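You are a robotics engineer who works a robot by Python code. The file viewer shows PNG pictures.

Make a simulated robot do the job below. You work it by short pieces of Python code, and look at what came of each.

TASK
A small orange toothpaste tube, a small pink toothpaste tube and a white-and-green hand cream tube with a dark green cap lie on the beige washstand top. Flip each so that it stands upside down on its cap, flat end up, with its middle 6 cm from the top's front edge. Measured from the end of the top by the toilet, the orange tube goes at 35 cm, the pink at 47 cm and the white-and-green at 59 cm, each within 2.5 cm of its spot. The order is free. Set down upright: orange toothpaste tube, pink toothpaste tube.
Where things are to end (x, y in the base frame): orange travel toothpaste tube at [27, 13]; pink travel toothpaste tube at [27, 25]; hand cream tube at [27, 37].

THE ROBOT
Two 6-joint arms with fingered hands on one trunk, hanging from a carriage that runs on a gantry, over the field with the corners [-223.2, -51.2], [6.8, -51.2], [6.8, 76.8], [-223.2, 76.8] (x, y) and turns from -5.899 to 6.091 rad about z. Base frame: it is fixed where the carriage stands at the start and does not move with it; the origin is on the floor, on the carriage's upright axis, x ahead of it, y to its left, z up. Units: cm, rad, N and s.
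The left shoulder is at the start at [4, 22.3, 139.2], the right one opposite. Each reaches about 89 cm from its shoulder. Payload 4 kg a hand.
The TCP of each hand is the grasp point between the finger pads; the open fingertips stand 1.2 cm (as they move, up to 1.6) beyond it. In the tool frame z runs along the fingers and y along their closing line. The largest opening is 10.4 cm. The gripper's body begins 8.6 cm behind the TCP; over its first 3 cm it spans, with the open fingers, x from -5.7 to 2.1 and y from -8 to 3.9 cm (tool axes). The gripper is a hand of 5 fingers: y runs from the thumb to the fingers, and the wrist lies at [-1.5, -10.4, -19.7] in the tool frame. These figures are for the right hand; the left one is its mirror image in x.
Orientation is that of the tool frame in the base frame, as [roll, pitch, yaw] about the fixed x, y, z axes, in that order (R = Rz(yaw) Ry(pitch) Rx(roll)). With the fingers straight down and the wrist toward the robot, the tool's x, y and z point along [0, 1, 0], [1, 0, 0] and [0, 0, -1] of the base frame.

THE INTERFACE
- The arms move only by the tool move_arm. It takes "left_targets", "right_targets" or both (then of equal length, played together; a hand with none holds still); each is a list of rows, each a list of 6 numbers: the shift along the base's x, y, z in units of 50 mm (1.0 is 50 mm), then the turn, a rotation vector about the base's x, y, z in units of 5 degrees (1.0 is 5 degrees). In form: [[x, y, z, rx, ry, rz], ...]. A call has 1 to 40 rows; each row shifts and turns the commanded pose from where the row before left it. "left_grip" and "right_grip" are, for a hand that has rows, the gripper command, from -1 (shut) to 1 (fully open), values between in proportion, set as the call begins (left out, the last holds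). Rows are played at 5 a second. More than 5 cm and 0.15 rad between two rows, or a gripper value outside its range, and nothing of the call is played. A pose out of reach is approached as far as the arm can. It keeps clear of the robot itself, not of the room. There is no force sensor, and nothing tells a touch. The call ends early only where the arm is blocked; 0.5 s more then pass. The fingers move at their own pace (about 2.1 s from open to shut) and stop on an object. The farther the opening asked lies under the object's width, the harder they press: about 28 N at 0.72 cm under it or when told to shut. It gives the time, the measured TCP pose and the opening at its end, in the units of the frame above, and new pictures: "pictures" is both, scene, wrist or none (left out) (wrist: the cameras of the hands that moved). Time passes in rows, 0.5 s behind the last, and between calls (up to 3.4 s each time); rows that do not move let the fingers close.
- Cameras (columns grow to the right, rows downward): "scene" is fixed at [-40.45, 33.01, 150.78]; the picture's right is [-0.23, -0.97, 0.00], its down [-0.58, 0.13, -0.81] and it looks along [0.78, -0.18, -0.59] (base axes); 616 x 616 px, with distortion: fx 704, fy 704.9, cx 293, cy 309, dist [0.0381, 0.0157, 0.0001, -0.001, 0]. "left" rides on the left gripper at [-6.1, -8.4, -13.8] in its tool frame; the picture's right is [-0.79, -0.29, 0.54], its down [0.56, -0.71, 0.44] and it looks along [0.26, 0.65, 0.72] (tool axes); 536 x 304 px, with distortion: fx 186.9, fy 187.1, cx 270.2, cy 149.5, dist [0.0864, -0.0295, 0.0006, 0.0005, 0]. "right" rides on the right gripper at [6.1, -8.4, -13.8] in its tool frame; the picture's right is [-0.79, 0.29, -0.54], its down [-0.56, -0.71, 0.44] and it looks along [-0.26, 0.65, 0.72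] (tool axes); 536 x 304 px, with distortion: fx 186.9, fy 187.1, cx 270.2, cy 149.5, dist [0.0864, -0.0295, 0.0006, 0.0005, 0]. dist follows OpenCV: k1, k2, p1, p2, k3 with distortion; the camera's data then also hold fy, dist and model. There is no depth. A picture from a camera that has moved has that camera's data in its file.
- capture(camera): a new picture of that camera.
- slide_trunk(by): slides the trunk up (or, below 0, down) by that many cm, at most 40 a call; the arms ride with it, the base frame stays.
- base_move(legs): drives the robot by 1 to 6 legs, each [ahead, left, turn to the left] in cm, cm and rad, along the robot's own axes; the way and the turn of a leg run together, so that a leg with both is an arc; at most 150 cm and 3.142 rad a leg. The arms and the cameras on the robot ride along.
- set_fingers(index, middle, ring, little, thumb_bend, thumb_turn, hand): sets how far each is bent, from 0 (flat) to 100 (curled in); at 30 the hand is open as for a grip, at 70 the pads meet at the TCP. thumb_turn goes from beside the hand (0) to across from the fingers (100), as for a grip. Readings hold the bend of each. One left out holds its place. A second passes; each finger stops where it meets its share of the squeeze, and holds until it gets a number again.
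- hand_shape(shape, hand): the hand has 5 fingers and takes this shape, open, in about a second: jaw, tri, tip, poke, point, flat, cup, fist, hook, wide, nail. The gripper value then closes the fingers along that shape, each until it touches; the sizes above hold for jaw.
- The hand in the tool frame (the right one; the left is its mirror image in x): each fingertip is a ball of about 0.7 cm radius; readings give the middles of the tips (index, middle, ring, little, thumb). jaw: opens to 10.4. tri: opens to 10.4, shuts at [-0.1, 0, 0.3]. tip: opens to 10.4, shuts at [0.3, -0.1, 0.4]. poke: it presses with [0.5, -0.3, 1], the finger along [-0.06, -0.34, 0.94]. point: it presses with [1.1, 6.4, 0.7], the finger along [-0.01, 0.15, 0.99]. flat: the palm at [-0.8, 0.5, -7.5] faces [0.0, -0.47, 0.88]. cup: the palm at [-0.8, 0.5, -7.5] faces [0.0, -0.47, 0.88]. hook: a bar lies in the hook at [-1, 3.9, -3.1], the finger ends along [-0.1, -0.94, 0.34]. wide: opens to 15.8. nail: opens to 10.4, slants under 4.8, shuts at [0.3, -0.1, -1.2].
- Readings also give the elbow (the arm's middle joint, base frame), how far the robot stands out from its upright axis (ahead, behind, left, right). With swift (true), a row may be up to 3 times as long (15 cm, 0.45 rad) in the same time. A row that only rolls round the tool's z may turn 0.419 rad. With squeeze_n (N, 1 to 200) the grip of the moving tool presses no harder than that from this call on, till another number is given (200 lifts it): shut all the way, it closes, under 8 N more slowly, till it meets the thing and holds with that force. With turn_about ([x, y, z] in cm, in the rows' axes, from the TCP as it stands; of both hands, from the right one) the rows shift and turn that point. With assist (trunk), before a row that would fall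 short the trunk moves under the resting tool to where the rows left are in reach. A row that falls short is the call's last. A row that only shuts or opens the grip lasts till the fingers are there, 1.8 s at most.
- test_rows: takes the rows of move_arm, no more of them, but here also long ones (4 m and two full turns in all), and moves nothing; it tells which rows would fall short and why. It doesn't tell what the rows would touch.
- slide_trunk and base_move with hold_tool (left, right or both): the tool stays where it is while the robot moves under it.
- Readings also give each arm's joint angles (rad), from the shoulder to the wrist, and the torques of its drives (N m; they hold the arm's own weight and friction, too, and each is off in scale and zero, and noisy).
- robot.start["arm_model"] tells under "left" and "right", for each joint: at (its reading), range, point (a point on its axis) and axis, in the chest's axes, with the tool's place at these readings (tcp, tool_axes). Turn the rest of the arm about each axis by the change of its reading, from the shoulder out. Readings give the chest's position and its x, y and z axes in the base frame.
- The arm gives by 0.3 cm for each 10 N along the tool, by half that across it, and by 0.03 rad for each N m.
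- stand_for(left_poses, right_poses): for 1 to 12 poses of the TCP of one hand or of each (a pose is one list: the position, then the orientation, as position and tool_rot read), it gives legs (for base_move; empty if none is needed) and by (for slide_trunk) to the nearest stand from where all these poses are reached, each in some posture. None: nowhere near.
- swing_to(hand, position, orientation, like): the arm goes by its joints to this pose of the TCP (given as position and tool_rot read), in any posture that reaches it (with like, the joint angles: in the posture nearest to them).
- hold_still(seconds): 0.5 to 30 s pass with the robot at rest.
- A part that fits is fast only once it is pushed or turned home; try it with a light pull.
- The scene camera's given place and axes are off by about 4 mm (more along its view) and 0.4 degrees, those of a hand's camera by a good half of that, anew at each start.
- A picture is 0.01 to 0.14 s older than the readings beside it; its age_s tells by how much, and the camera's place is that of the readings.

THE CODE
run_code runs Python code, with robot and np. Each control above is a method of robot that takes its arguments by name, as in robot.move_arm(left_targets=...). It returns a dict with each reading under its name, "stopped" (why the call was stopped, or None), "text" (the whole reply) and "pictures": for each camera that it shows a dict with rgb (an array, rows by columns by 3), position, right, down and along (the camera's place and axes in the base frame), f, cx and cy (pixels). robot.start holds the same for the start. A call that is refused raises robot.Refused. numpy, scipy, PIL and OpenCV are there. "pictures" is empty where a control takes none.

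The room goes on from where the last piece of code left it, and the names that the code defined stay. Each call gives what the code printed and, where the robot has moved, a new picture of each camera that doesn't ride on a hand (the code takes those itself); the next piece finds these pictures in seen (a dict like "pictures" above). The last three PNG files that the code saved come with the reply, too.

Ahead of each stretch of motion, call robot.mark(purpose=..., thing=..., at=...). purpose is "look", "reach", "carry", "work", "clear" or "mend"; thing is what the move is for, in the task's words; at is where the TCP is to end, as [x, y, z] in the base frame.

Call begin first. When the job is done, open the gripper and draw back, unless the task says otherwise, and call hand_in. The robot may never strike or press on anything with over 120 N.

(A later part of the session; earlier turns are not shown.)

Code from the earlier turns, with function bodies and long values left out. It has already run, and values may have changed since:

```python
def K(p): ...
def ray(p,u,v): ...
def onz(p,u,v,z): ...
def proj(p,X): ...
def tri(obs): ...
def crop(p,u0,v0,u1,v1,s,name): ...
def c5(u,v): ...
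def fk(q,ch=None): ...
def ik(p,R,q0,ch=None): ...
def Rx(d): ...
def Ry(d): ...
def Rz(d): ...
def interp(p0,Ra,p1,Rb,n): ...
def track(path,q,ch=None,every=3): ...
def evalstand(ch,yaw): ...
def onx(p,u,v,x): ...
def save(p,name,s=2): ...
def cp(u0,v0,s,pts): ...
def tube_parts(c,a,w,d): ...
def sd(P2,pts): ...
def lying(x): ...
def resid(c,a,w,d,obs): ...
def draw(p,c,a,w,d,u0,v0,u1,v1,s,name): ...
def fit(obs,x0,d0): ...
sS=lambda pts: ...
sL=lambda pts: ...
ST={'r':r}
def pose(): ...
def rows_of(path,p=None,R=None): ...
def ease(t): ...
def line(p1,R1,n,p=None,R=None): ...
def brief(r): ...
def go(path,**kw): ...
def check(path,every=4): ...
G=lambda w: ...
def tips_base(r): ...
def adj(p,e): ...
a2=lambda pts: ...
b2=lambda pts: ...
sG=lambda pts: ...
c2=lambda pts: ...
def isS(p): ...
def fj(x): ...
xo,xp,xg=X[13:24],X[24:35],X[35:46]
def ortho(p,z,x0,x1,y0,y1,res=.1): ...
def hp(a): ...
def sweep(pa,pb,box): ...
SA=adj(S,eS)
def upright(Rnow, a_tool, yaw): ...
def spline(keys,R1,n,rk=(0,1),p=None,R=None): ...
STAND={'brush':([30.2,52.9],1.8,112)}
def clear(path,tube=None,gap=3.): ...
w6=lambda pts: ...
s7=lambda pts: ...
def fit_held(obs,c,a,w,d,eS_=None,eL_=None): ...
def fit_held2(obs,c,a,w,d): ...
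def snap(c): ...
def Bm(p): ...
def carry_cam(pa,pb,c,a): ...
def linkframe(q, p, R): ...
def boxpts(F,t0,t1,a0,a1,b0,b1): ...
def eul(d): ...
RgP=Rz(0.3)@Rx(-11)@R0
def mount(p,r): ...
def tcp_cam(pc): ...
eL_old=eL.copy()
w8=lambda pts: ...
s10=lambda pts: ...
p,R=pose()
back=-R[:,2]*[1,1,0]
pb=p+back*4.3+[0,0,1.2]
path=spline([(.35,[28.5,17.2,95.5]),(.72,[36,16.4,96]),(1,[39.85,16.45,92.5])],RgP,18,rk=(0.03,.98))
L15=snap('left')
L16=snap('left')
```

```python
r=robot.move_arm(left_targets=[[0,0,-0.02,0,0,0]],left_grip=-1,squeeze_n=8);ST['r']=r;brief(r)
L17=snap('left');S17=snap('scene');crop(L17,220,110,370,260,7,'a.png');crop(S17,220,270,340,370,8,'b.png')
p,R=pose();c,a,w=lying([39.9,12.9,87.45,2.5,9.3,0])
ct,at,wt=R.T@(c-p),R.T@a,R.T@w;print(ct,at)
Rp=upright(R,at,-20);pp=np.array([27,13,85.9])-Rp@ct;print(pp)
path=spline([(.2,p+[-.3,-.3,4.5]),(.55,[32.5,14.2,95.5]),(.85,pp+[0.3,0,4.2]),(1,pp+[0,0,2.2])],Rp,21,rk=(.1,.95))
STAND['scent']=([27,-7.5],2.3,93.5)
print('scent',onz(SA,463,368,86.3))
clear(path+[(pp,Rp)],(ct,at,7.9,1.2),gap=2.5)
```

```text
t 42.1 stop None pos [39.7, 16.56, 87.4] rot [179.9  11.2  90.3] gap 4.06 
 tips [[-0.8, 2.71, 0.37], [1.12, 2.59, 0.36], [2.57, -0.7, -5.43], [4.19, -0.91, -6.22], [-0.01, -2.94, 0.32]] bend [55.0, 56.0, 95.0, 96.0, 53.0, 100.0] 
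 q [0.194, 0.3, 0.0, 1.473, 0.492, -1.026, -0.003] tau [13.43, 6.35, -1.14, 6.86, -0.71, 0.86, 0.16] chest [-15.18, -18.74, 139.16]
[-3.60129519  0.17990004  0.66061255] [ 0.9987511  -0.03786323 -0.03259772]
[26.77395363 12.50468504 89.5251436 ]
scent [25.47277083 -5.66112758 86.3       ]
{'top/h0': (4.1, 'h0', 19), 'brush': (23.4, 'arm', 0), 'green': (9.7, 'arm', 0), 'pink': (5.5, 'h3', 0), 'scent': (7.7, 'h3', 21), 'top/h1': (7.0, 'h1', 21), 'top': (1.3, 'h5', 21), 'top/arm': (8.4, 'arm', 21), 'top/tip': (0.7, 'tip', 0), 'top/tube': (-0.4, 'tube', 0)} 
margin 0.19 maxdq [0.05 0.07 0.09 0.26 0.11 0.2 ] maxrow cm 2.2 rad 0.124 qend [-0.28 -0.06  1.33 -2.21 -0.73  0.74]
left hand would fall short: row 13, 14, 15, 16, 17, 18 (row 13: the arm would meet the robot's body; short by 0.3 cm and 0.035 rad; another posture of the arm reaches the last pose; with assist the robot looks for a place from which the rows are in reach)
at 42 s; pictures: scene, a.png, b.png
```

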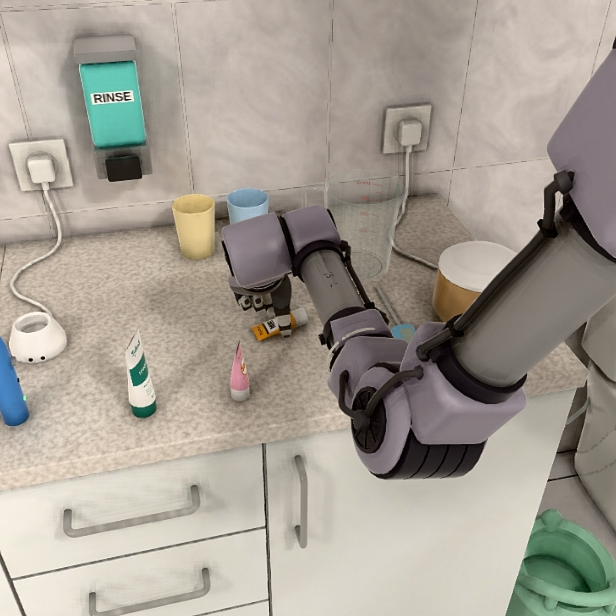

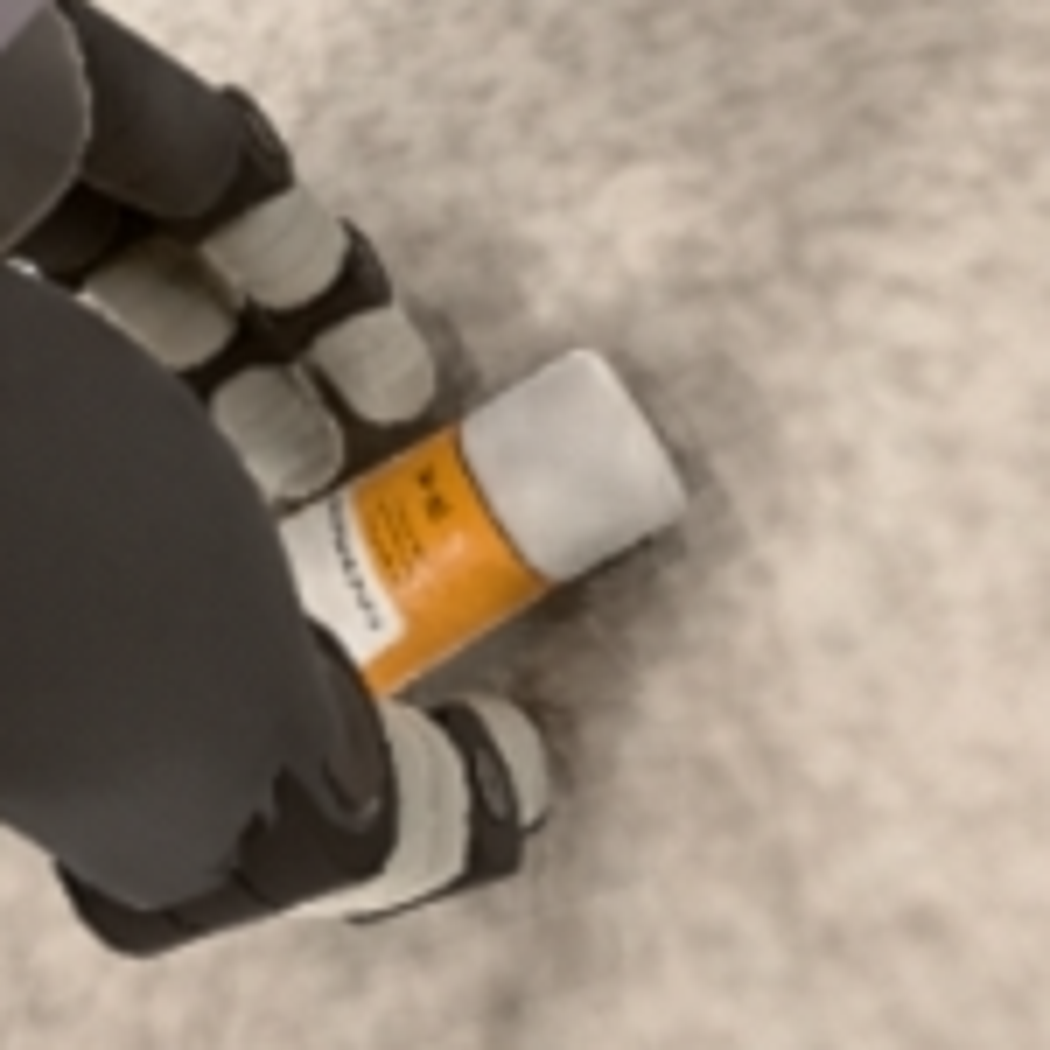

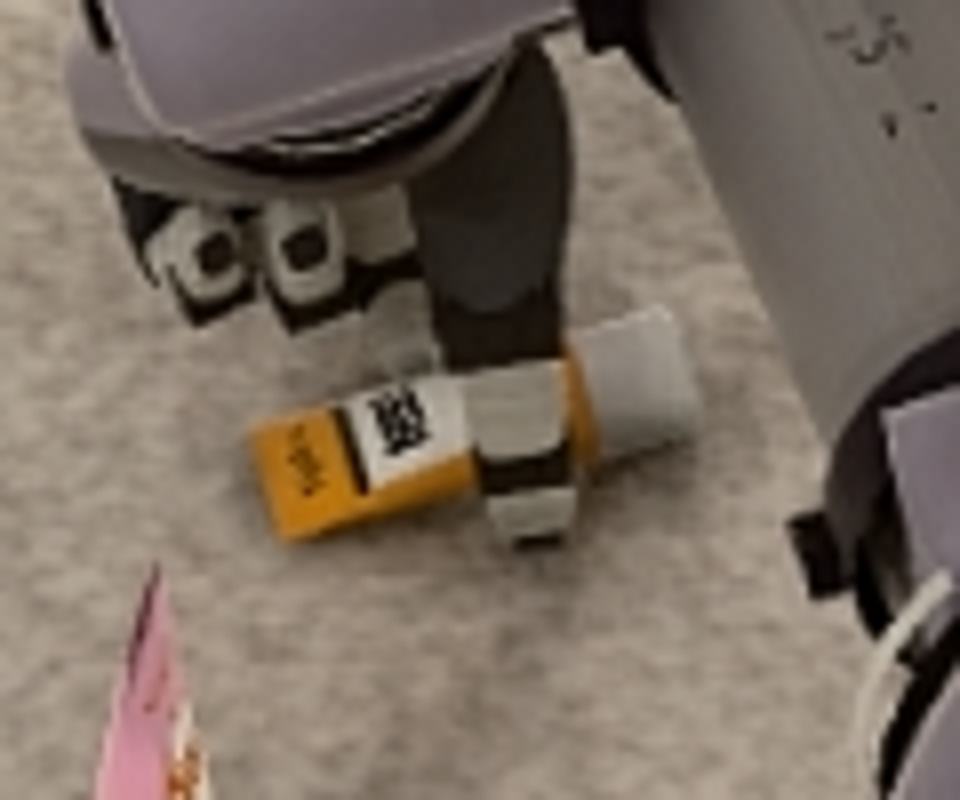

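```python
L17=snap('left');S17=snap('scene');brief(ST['r']);crop(L17,220,110,370,260,7,'a.png');crop(S17,220,270,340,370,8,'b.png')
p,R=pose()
for yaw in [-20,-28,-36]:
  for mid in [[32.5,14.2,95.5],[33,16.5,95],[35,16.5,95]]:
    Rp=upright(R,at,yaw);pp=np.array([27,13,85.9])-Rp@ct
    path=spline([(.2,p+[-.3,0,4.5]),(.55,mid),(.85,pp+[0.5,(mid[1]-14)*.6,4.0]),(1,pp+[0,0,2.2])],Rp,21,rk=(.1,.95))
    t=robot.test_rows(left_targets=rows_of(path+[(pp,Rp)]))['text'].split('\n')[0];print(yaw,mid,t[:130])
```

```text
t 42.1 stop None pos [39.7, 16.56, 87.4] rot [179.9  11.2  90.3] gap 4.06 
 tips [[-0.8, 2.71, 0.37], [1.12, 2.59, 0.36], [2.57, -0.7, -5.43], [4.19, -0.91, -6.22], [-0.01, -2.94, 0.32]] bend [55.0, 56.0, 95.0, 96.0, 53.0, 100.0] 
 q [0.194, 0.3, 0.0, 1.473, 0.492, -1.026, -0.003] tau [13.43, 6.35, -1.14, 6.86, -0.71, 0.86, 0.16] chest [-15.18, -18.74, 139.16]
-20 [32.5, 14.2, 95.5] left hand would fall short: row 13, 14, 15, 16, 17, 18 (row 13: the arm would meet the robot's body; short by 0.3 cm and 0.035 rad
-20 [33, 16.5, 95] every row is in reach
-20 [35, 16.5, 95] every row is in reach
-28 [32.5, 14.2, 95.5] every row is in reach
-28 [33, 16.5, 95] every row is in reach
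-28 [35, 16.5, 95] every row is in reach
-36 [32.5, 14.2, 95.5] every row is in reach
-36 [33, 16.5, 95] every row is in reach
-36 [35, 16.5, 95] every row is in reach
at 42 s; pictures: scene, a.png, b.png
```

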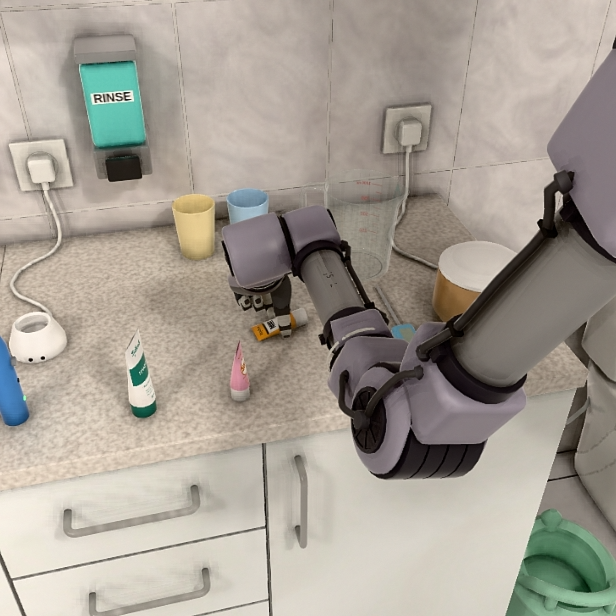

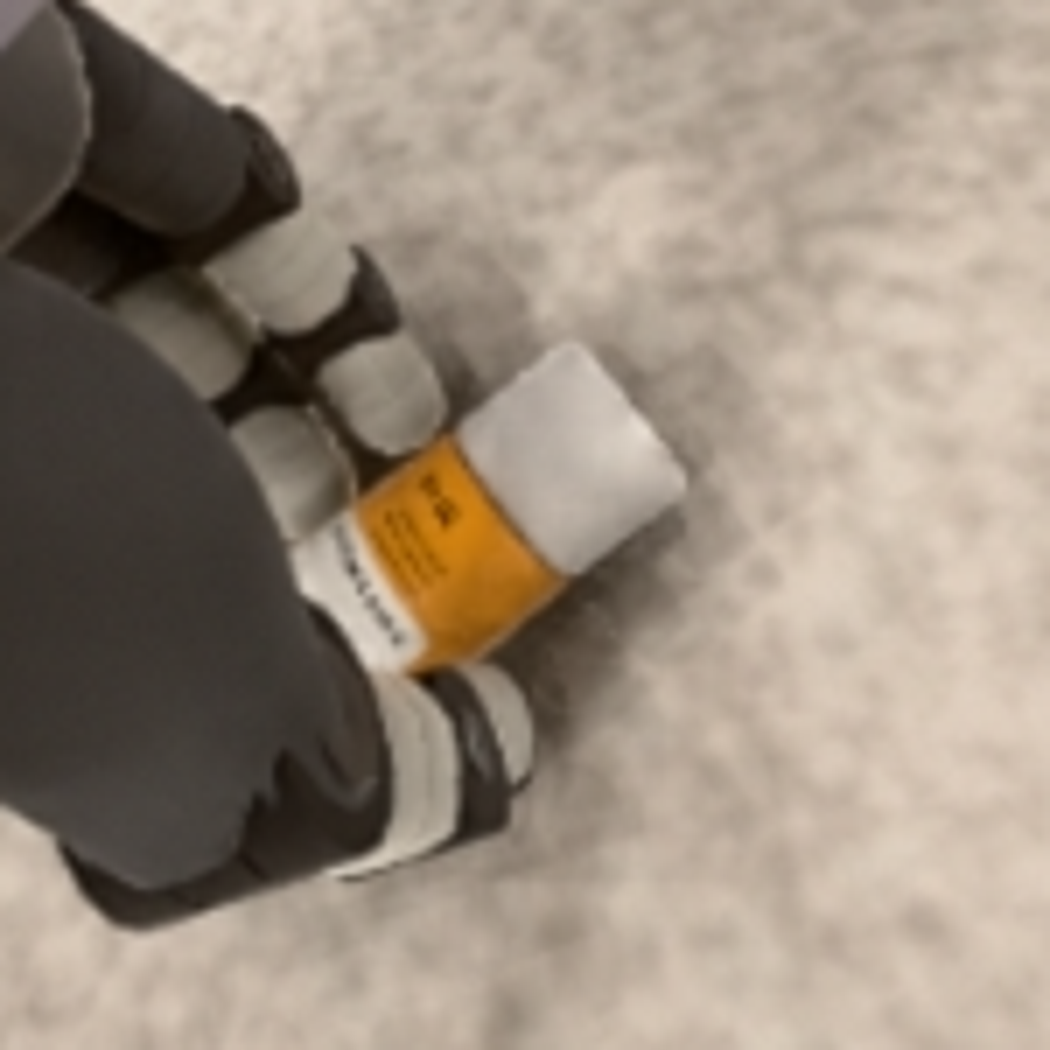

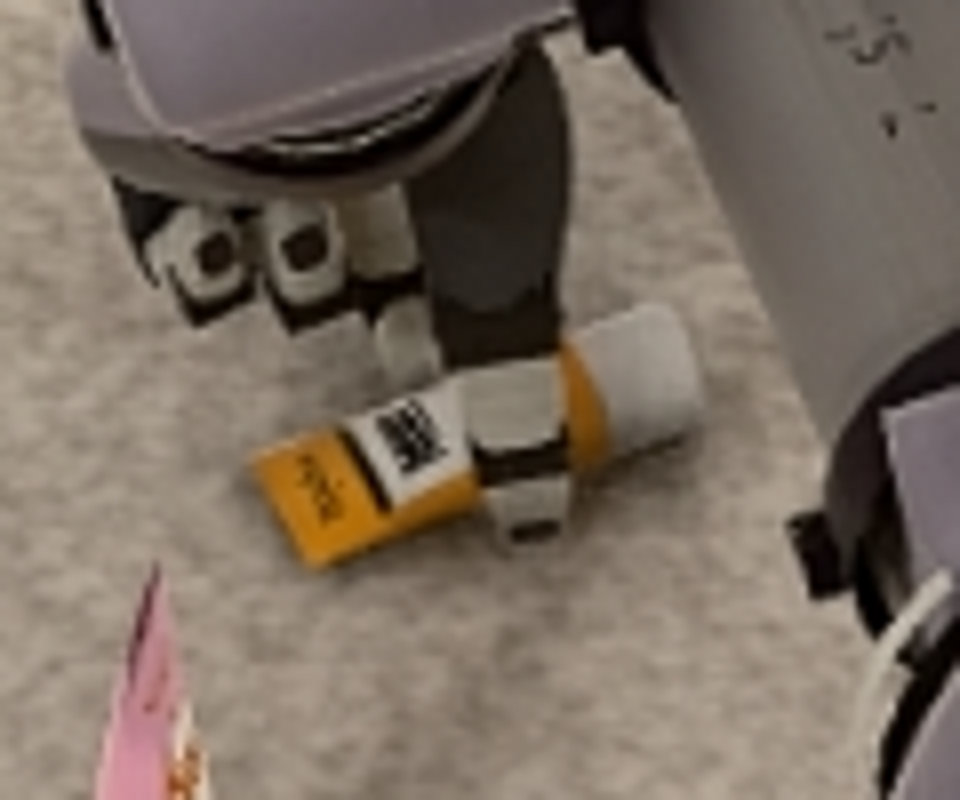

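```python
r=robot.hold_still(seconds=0.5);ST['r']=r;brief(r)
L18=snap('left');S18=snap('scene');crop(L18,220,110,370,260,7,'a.png');crop(S18,220,270,340,370,8,'b.png')
```

```text
t 43.0 stop None pos [39.72, 16.56, 87.43] rot [179.9  11.1  90.3] gap 2.22 
 tips [[-0.7, 1.55, 0.44], [1.05, 1.56, 0.38], [2.57, -0.7, -5.43], [4.19, -0.91, -6.22], [0.02, -2.45, 0.25]] bend [63.0, 63.0, 95.0, 96.0, 59.0, 100.0] 
 q [0.195, 0.3, 0.0, 1.473, 0.492, -1.028, -0.003] tau [12.82, 6.37, -1.04, 6.3, -0.73, 0.72, 0.16] chest [-15.17, -18.74, 139.16]
at 43 s; pictures: scene, a.png, b.png
```

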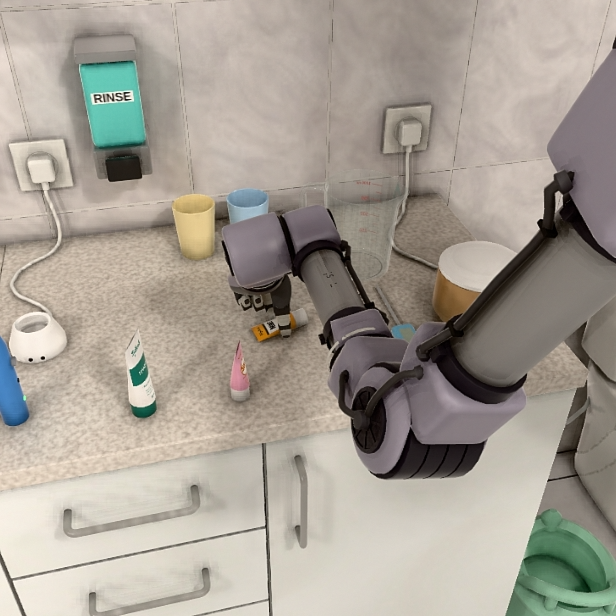

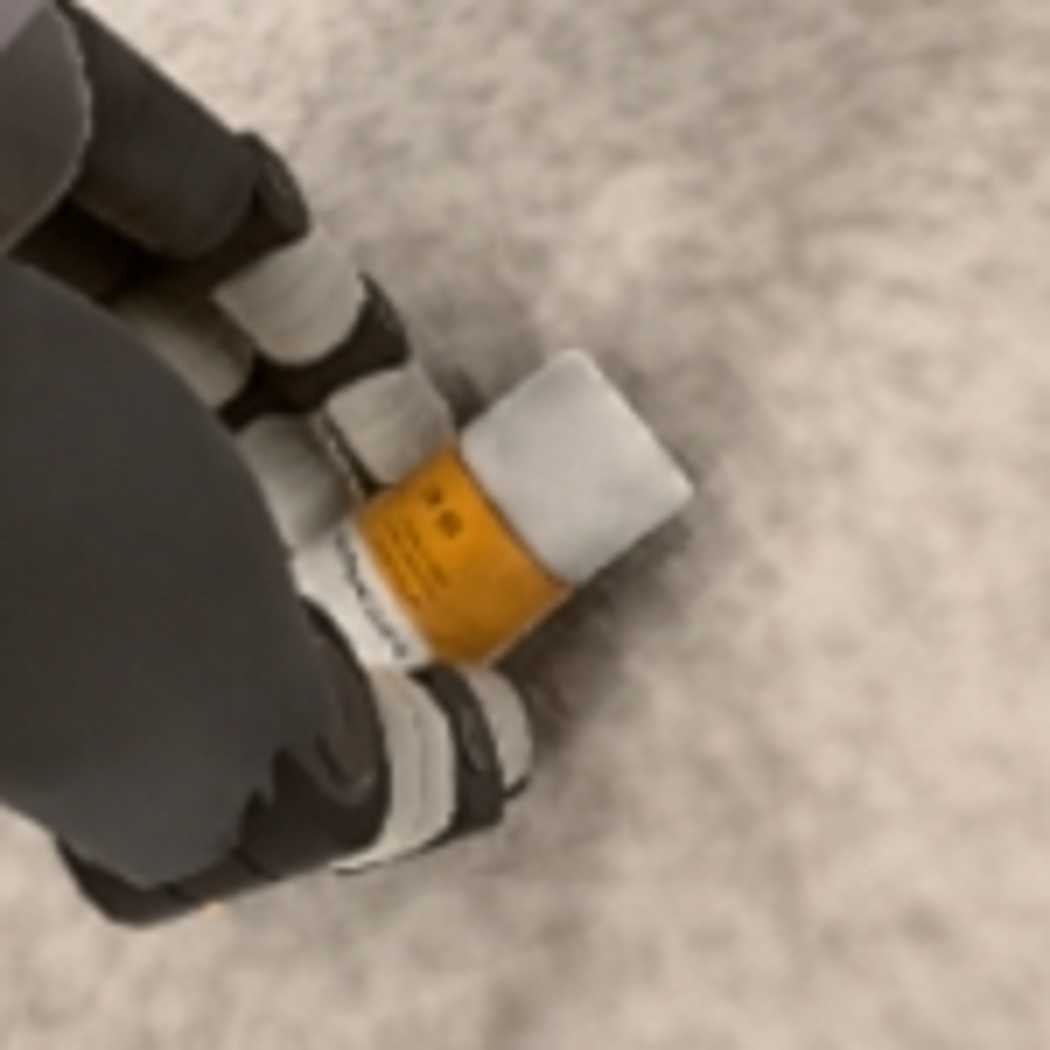

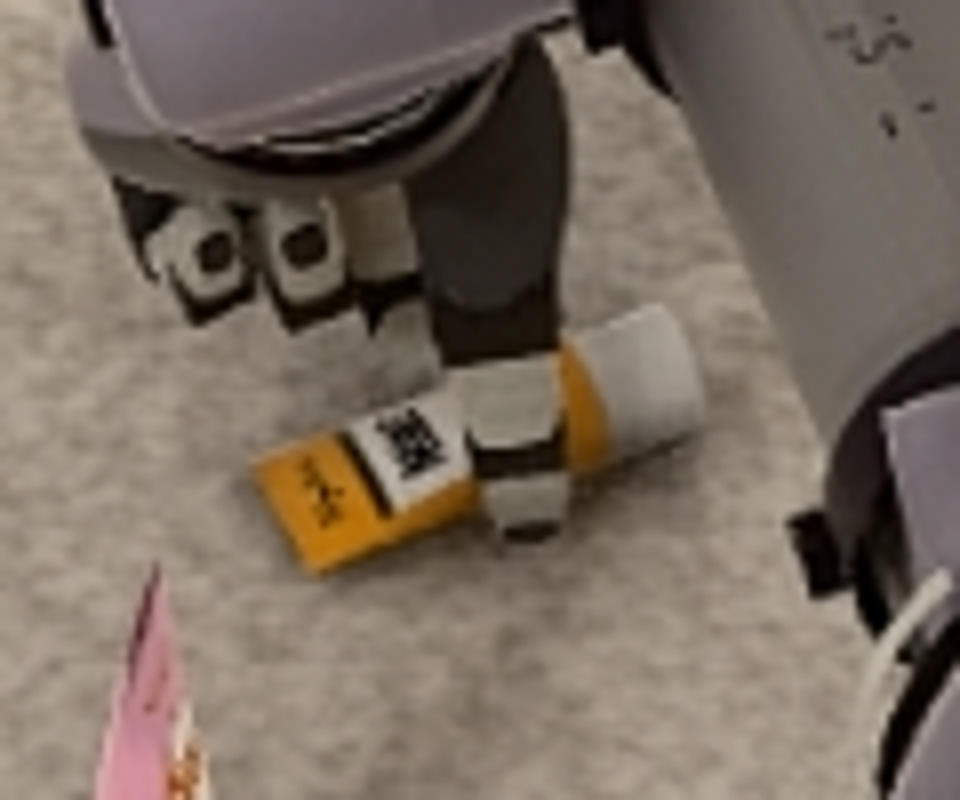

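```python
w7=lambda pts:cp(220,110,7,pts); s8=lambda pts:cp(220,270,8,pts)
obs=[(S18,'t+',s8([(248,468)])),(S18,'t-',s8([(315,578)])),(S18,'body',s8([(340,428),(430,390),(400,543),(470,513),(590,474)])),(S18,'cap',s8([(590,325),(650,303),(685,335),(703,400),(690,432),(630,457)])),(S18,'sh',s8([(590,372),(607,430)])),
(L18,'cap',w7([(480,412),(560,353),(592,358),(640,420),(690,485),(670,515),(595,573)])),(L18,'sh',w7([(470,470),(505,525),(550,572)]))]
p,R=pose();c,a,w=lying([39.9,12.9,87.45,8,9.3,0])
c1,a1,w1=fit_held2(obs,c,a,w,xo[6:]);print('yaw',np.degrees(np.arctan2(-a1[0],a1[1])),'tilt',np.degrees(np.arcsin(-a1[2])))
ct,at,wt=R.T@(c1-p),R.T@a1,R.T@w1;print(ct,at)
draw(L18,c1,a1,w1,xo[6:],220,110,370,260,7,'a.png')
STAND['scent']=([25.5,-5.7],2.3,93.5)
at_use=at*[1,.75,1];at_use/=np.linalg.norm(at_use)
Rp=upright(R,at_use,-26);pp=np.array([27,13,85.92])-Rp@ct;print(pp,Rp[:,1],Rp[:,2])
path=spline([(.2,p+[-.3,0,4.5]),(.55,[33,15.5,95]),(.85,pp+[0.5,.8,4.0]),(1,pp+[0,0,2.1])],Rp,21,rk=(.1,.95))
clear(path+[(pp,Rp)],(ct,at,7.9,1.2),gap=2.5)
```

```text
c [39.96 12.85 87.53] lean deg [-8.9 55.8] x [ 0.06 -0.05  0.08 -0.19  1.41  0.8   0.11  0.24] rms 0.26
yaw 9.033095613948543 tilt 9.276775402339931
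[-3.66362676  0.22109614  0.61229353] [ 0.98828242 -0.14983131 -0.02912783]
[26.95419937 12.46111735 89.60150183] [ 0.89231619 -0.43705693 -0.11292943] [ 0.43669205  0.8991347  -0.02927193]
{'top/h0': (5.3, 'h0', 21), 'brush': (23.4, 'arm', 1), 'green': (9.7, 'arm', 0), 'pink': (5.5, 'h3', 0), 'scent': (6.1, 'h4', 21), 'top/h1': (8.4, 'h1', 21), 'top': (1.1, 'h5', 21), 'top/arm': (9.8, 'arm', 21), 'top/tip': (0.8, 'tip', 0), 'top/tube': (-0.3, 'tube', 0)} 
margin 0.25 maxdq [0.06 0.06 0.08 0.29 0.12 0.23] maxrow cm 2.1 rad 0.126 qend [-0.32 -0.01  1.4  -2.22 -0.6   0.7 ]
every row is in reach
at 43 s; pictures: scene, a.png
```

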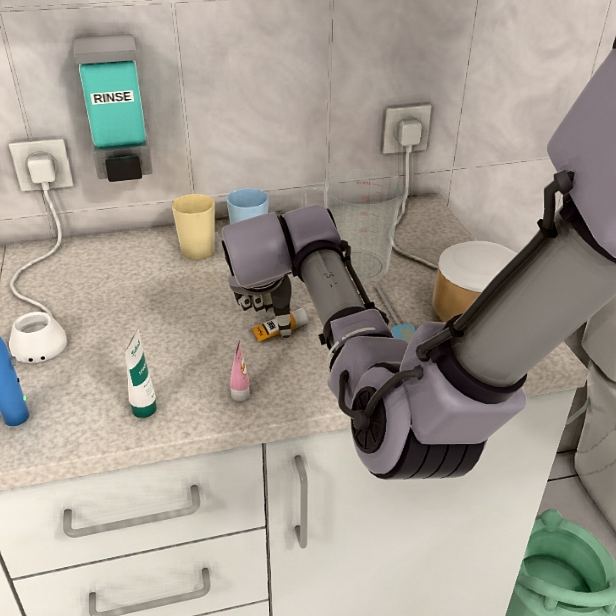

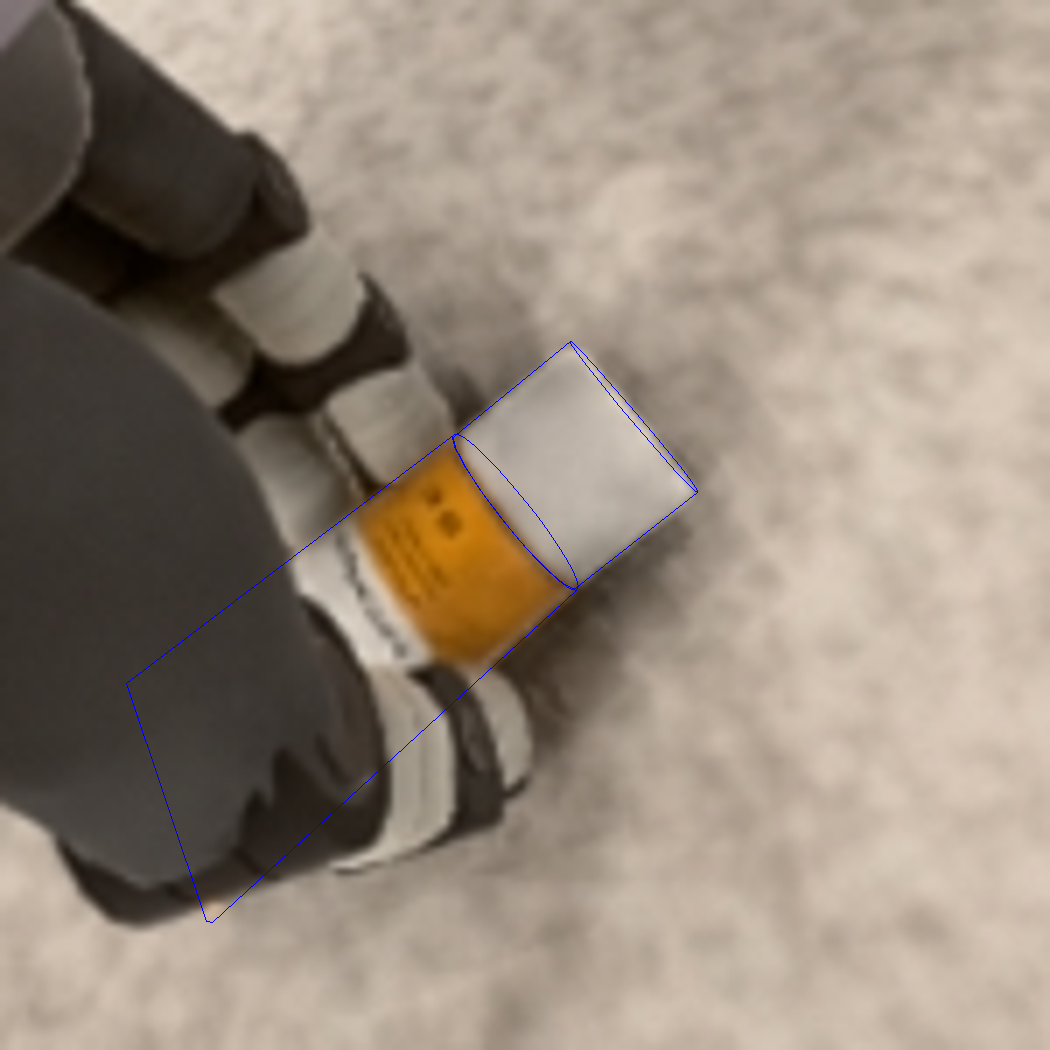

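```python
robot.mark(purpose='carry',thing='orange toothpaste tube',at=[float(v) for v in pp.round(1)])
r=go(path)
L19=snap('left');S19=snap('scene');p,R=pose()
crop(L19,220,110,370,260,8,'a.png');crop(S19,270,305,390,425,10,'b.png');save(L19,'l.png',3)
print(tcp_cam(L19))
```

```text
t 47.8 stop None pos [26.86, 12.38, 91.6] rot [-102.9  -83.3  -13.2] gap 2.13 
 tips [[-0.74, 1.58, 0.25], [1.03, 1.4, 0.49], [2.7, -0.52, -6.47], [4.32, -0.81, -7.06], [0.01, -2.11, 0.27]] bend [64.0, 64.0, 100.0, 100.0, 60.0, 100.0] 
 q [-0.346, -0.024, 0.0, 1.484, -2.161, -0.572, 0.614] tau [3.8, -0.49, -1.03, 6.86, -0.04, -0.46, 0.1] chest [-15.18, -18.74, 139.16]
[26.93426745 12.57150294 91.4799186 ]
at 48 s; pictures: scene, a.png, b.png, l.png
```

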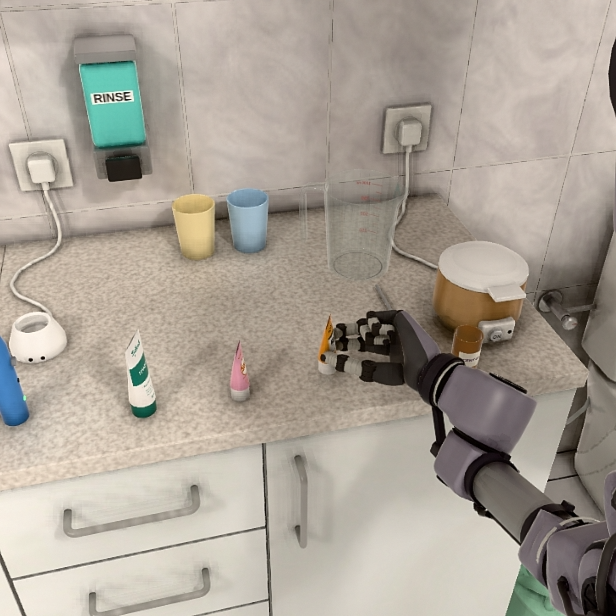

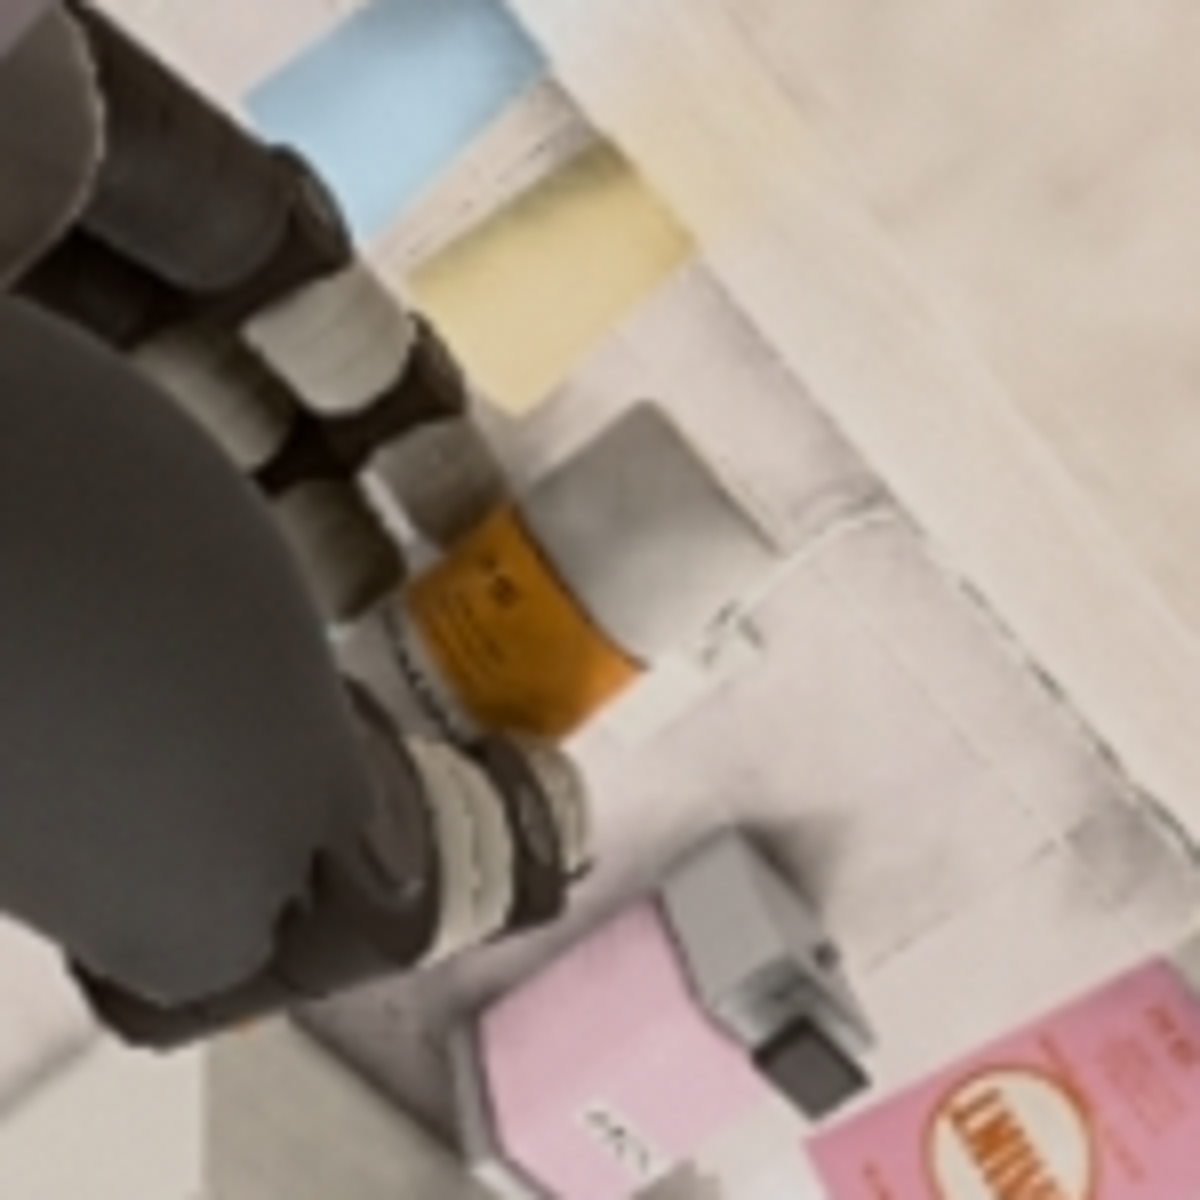

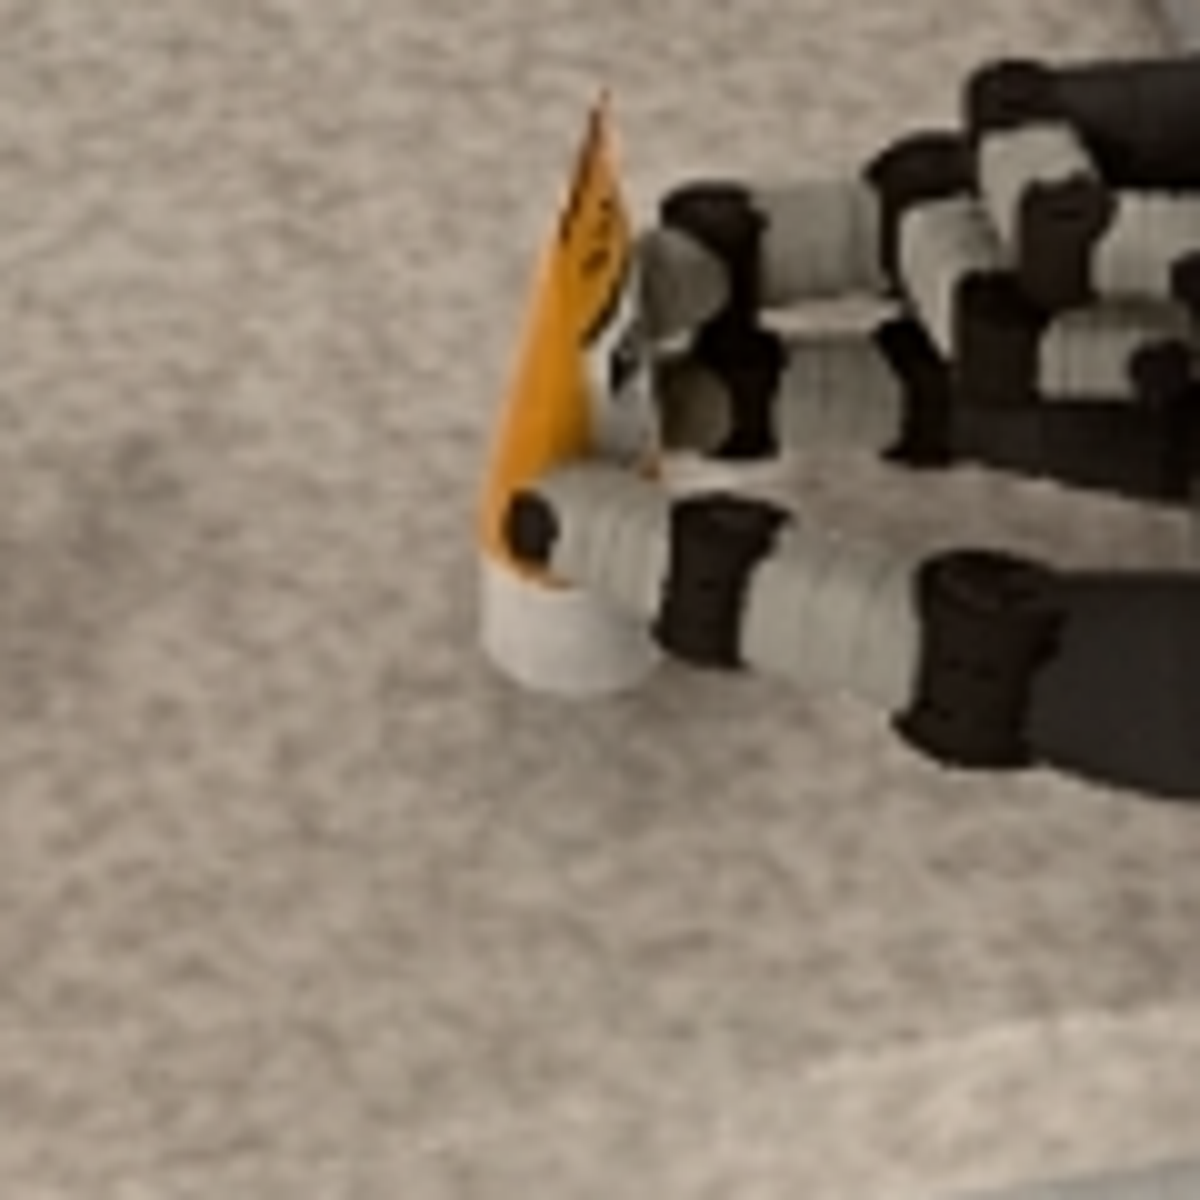

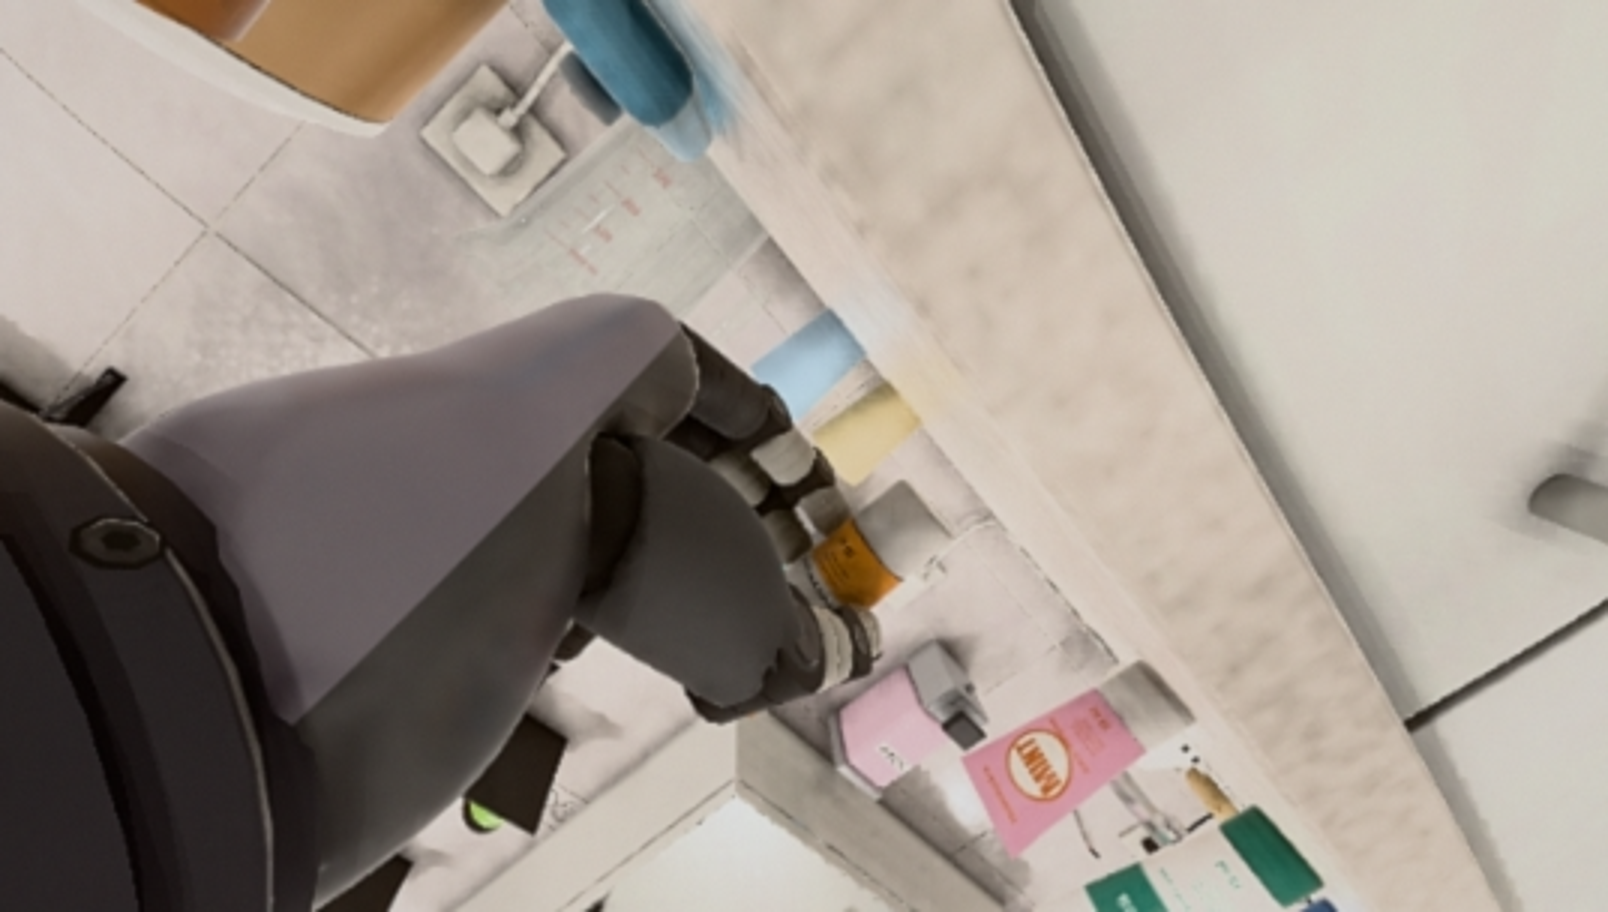

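```python
s10=lambda pts:cp(270,305,10,pts)
obs=[(S19,'t+',s10([(606,85)])),(S19,'t-',s10([(558,243)])),(S19,'body',s10([(520,350),(485,480),(632,220),(659,440)])),(S19,'cap',s10([(480,600),(495,662),(570,695),(640,680)])),(S19,'sh',s10([(510,577),(560,590)])),
(L19,'cap',w8([(550,472),(635,402),(665,410),(725,482),(780,548),(665,655)])),(L19,'sh',w8([(528,530),(572,595),(625,652)])),(L19,'body',w8([(590,722),(420,575)])),(L19,'t-',w8([(243,1038)]))]
c1,a1,w1=fit_held2(obs,p+R@ct,R@at,R@wt,xo[6:])
draw(L19,c1,a1,w1,xo[6:],220,110,370,260,7,'a.png')
print(L19['position'],'pink cap foot',onx(L19,1170/3,690/3,27.15).round(2),'green',onx(L19,1292/3,843/3,27).round(2))
```

```text
c [27.2  13.37 88.06] lean deg [-1.   0.8] x [ 0.29  0.44  0.14 -0.06  0.87 -0.35 -0.23  0.44] rms 0.32
[12.76  3.99 86.87] pink cap foot [27.15 25.23 85.86] green [27.   36.27 85.87]
at 48 s; pictures: a.png
```

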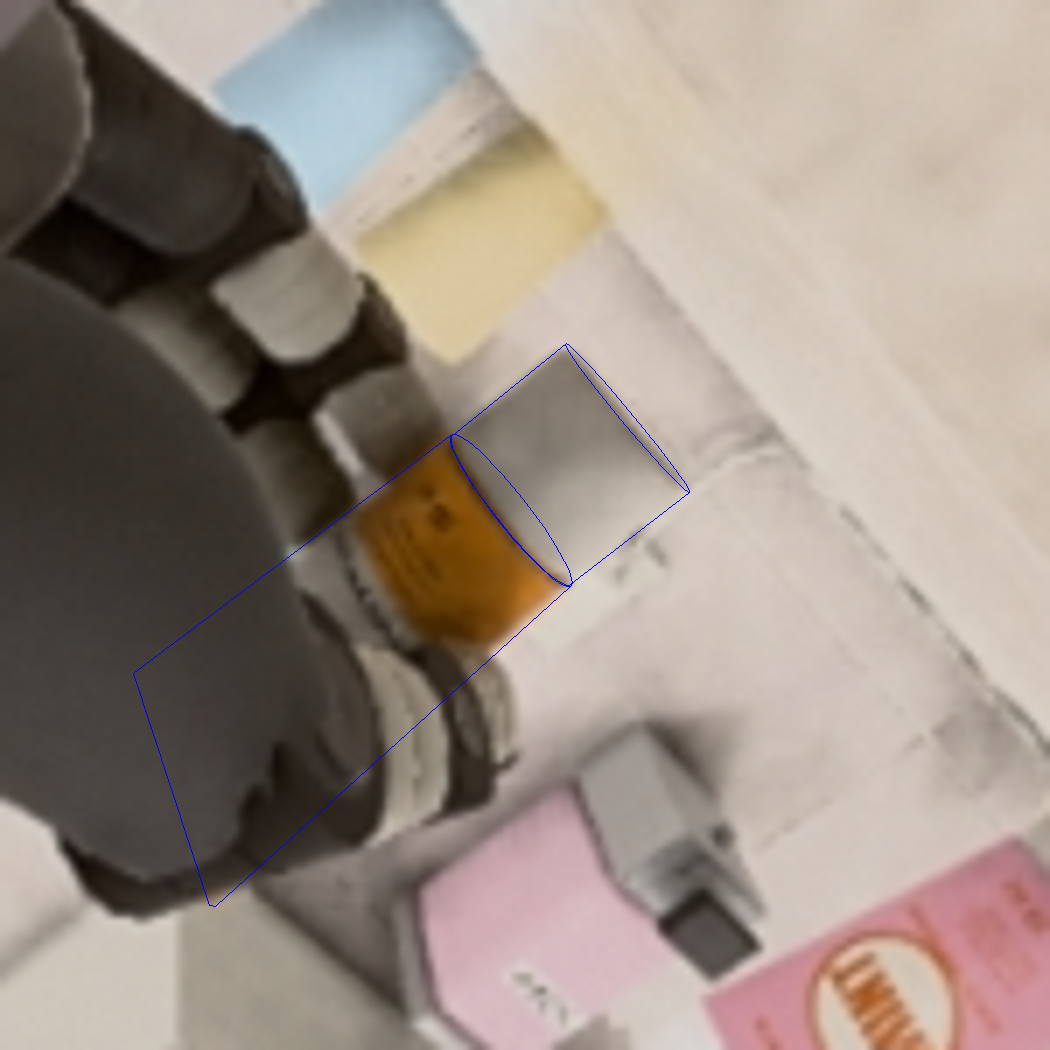

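```python
pp=p+[0,-0.1,-2.18]
robot.mark(purpose='carry',thing='orange toothpaste tube',at=[float(x) for x in pp.round(1)])
r=go(line(pp,R,6))
L20=snap('left');S20=snap('scene');print(carry_cam(L19,L20,c1,a1))
crop(S20,270,305,390,425,9,'b.png');crop(L20,220,110,370,260,6,'a.png')
```

```text
t 49.4 stop None pos [26.95, 12.26, 89.61] rot [-102.9  -83.3  -13.2] gap 2.13 
 tips [[-0.74, 1.58, 0.25], [1.03, 1.4, 0.49], [2.7, -0.52, -6.47], [4.32, -0.81, -7.06], [0.01, -2.11, 0.27]] bend [64.0, 64.0, 100.0, 100.0, 60.0, 100.0] 
 q [-0.321, -0.017, 0.0, 1.398, -2.227, -0.607, 0.703] tau [4.34, -0.2, -0.96, 6.51, 0.07, -0.48, 0.13] chest [-15.17, -18.74, 139.16]
(array([27.14063603, 13.1896639 , 86.00518132]), array([-0.01706115,  0.01327338,  0.99977362]))
at 49 s; pictures: scene, b.png, a.png
```

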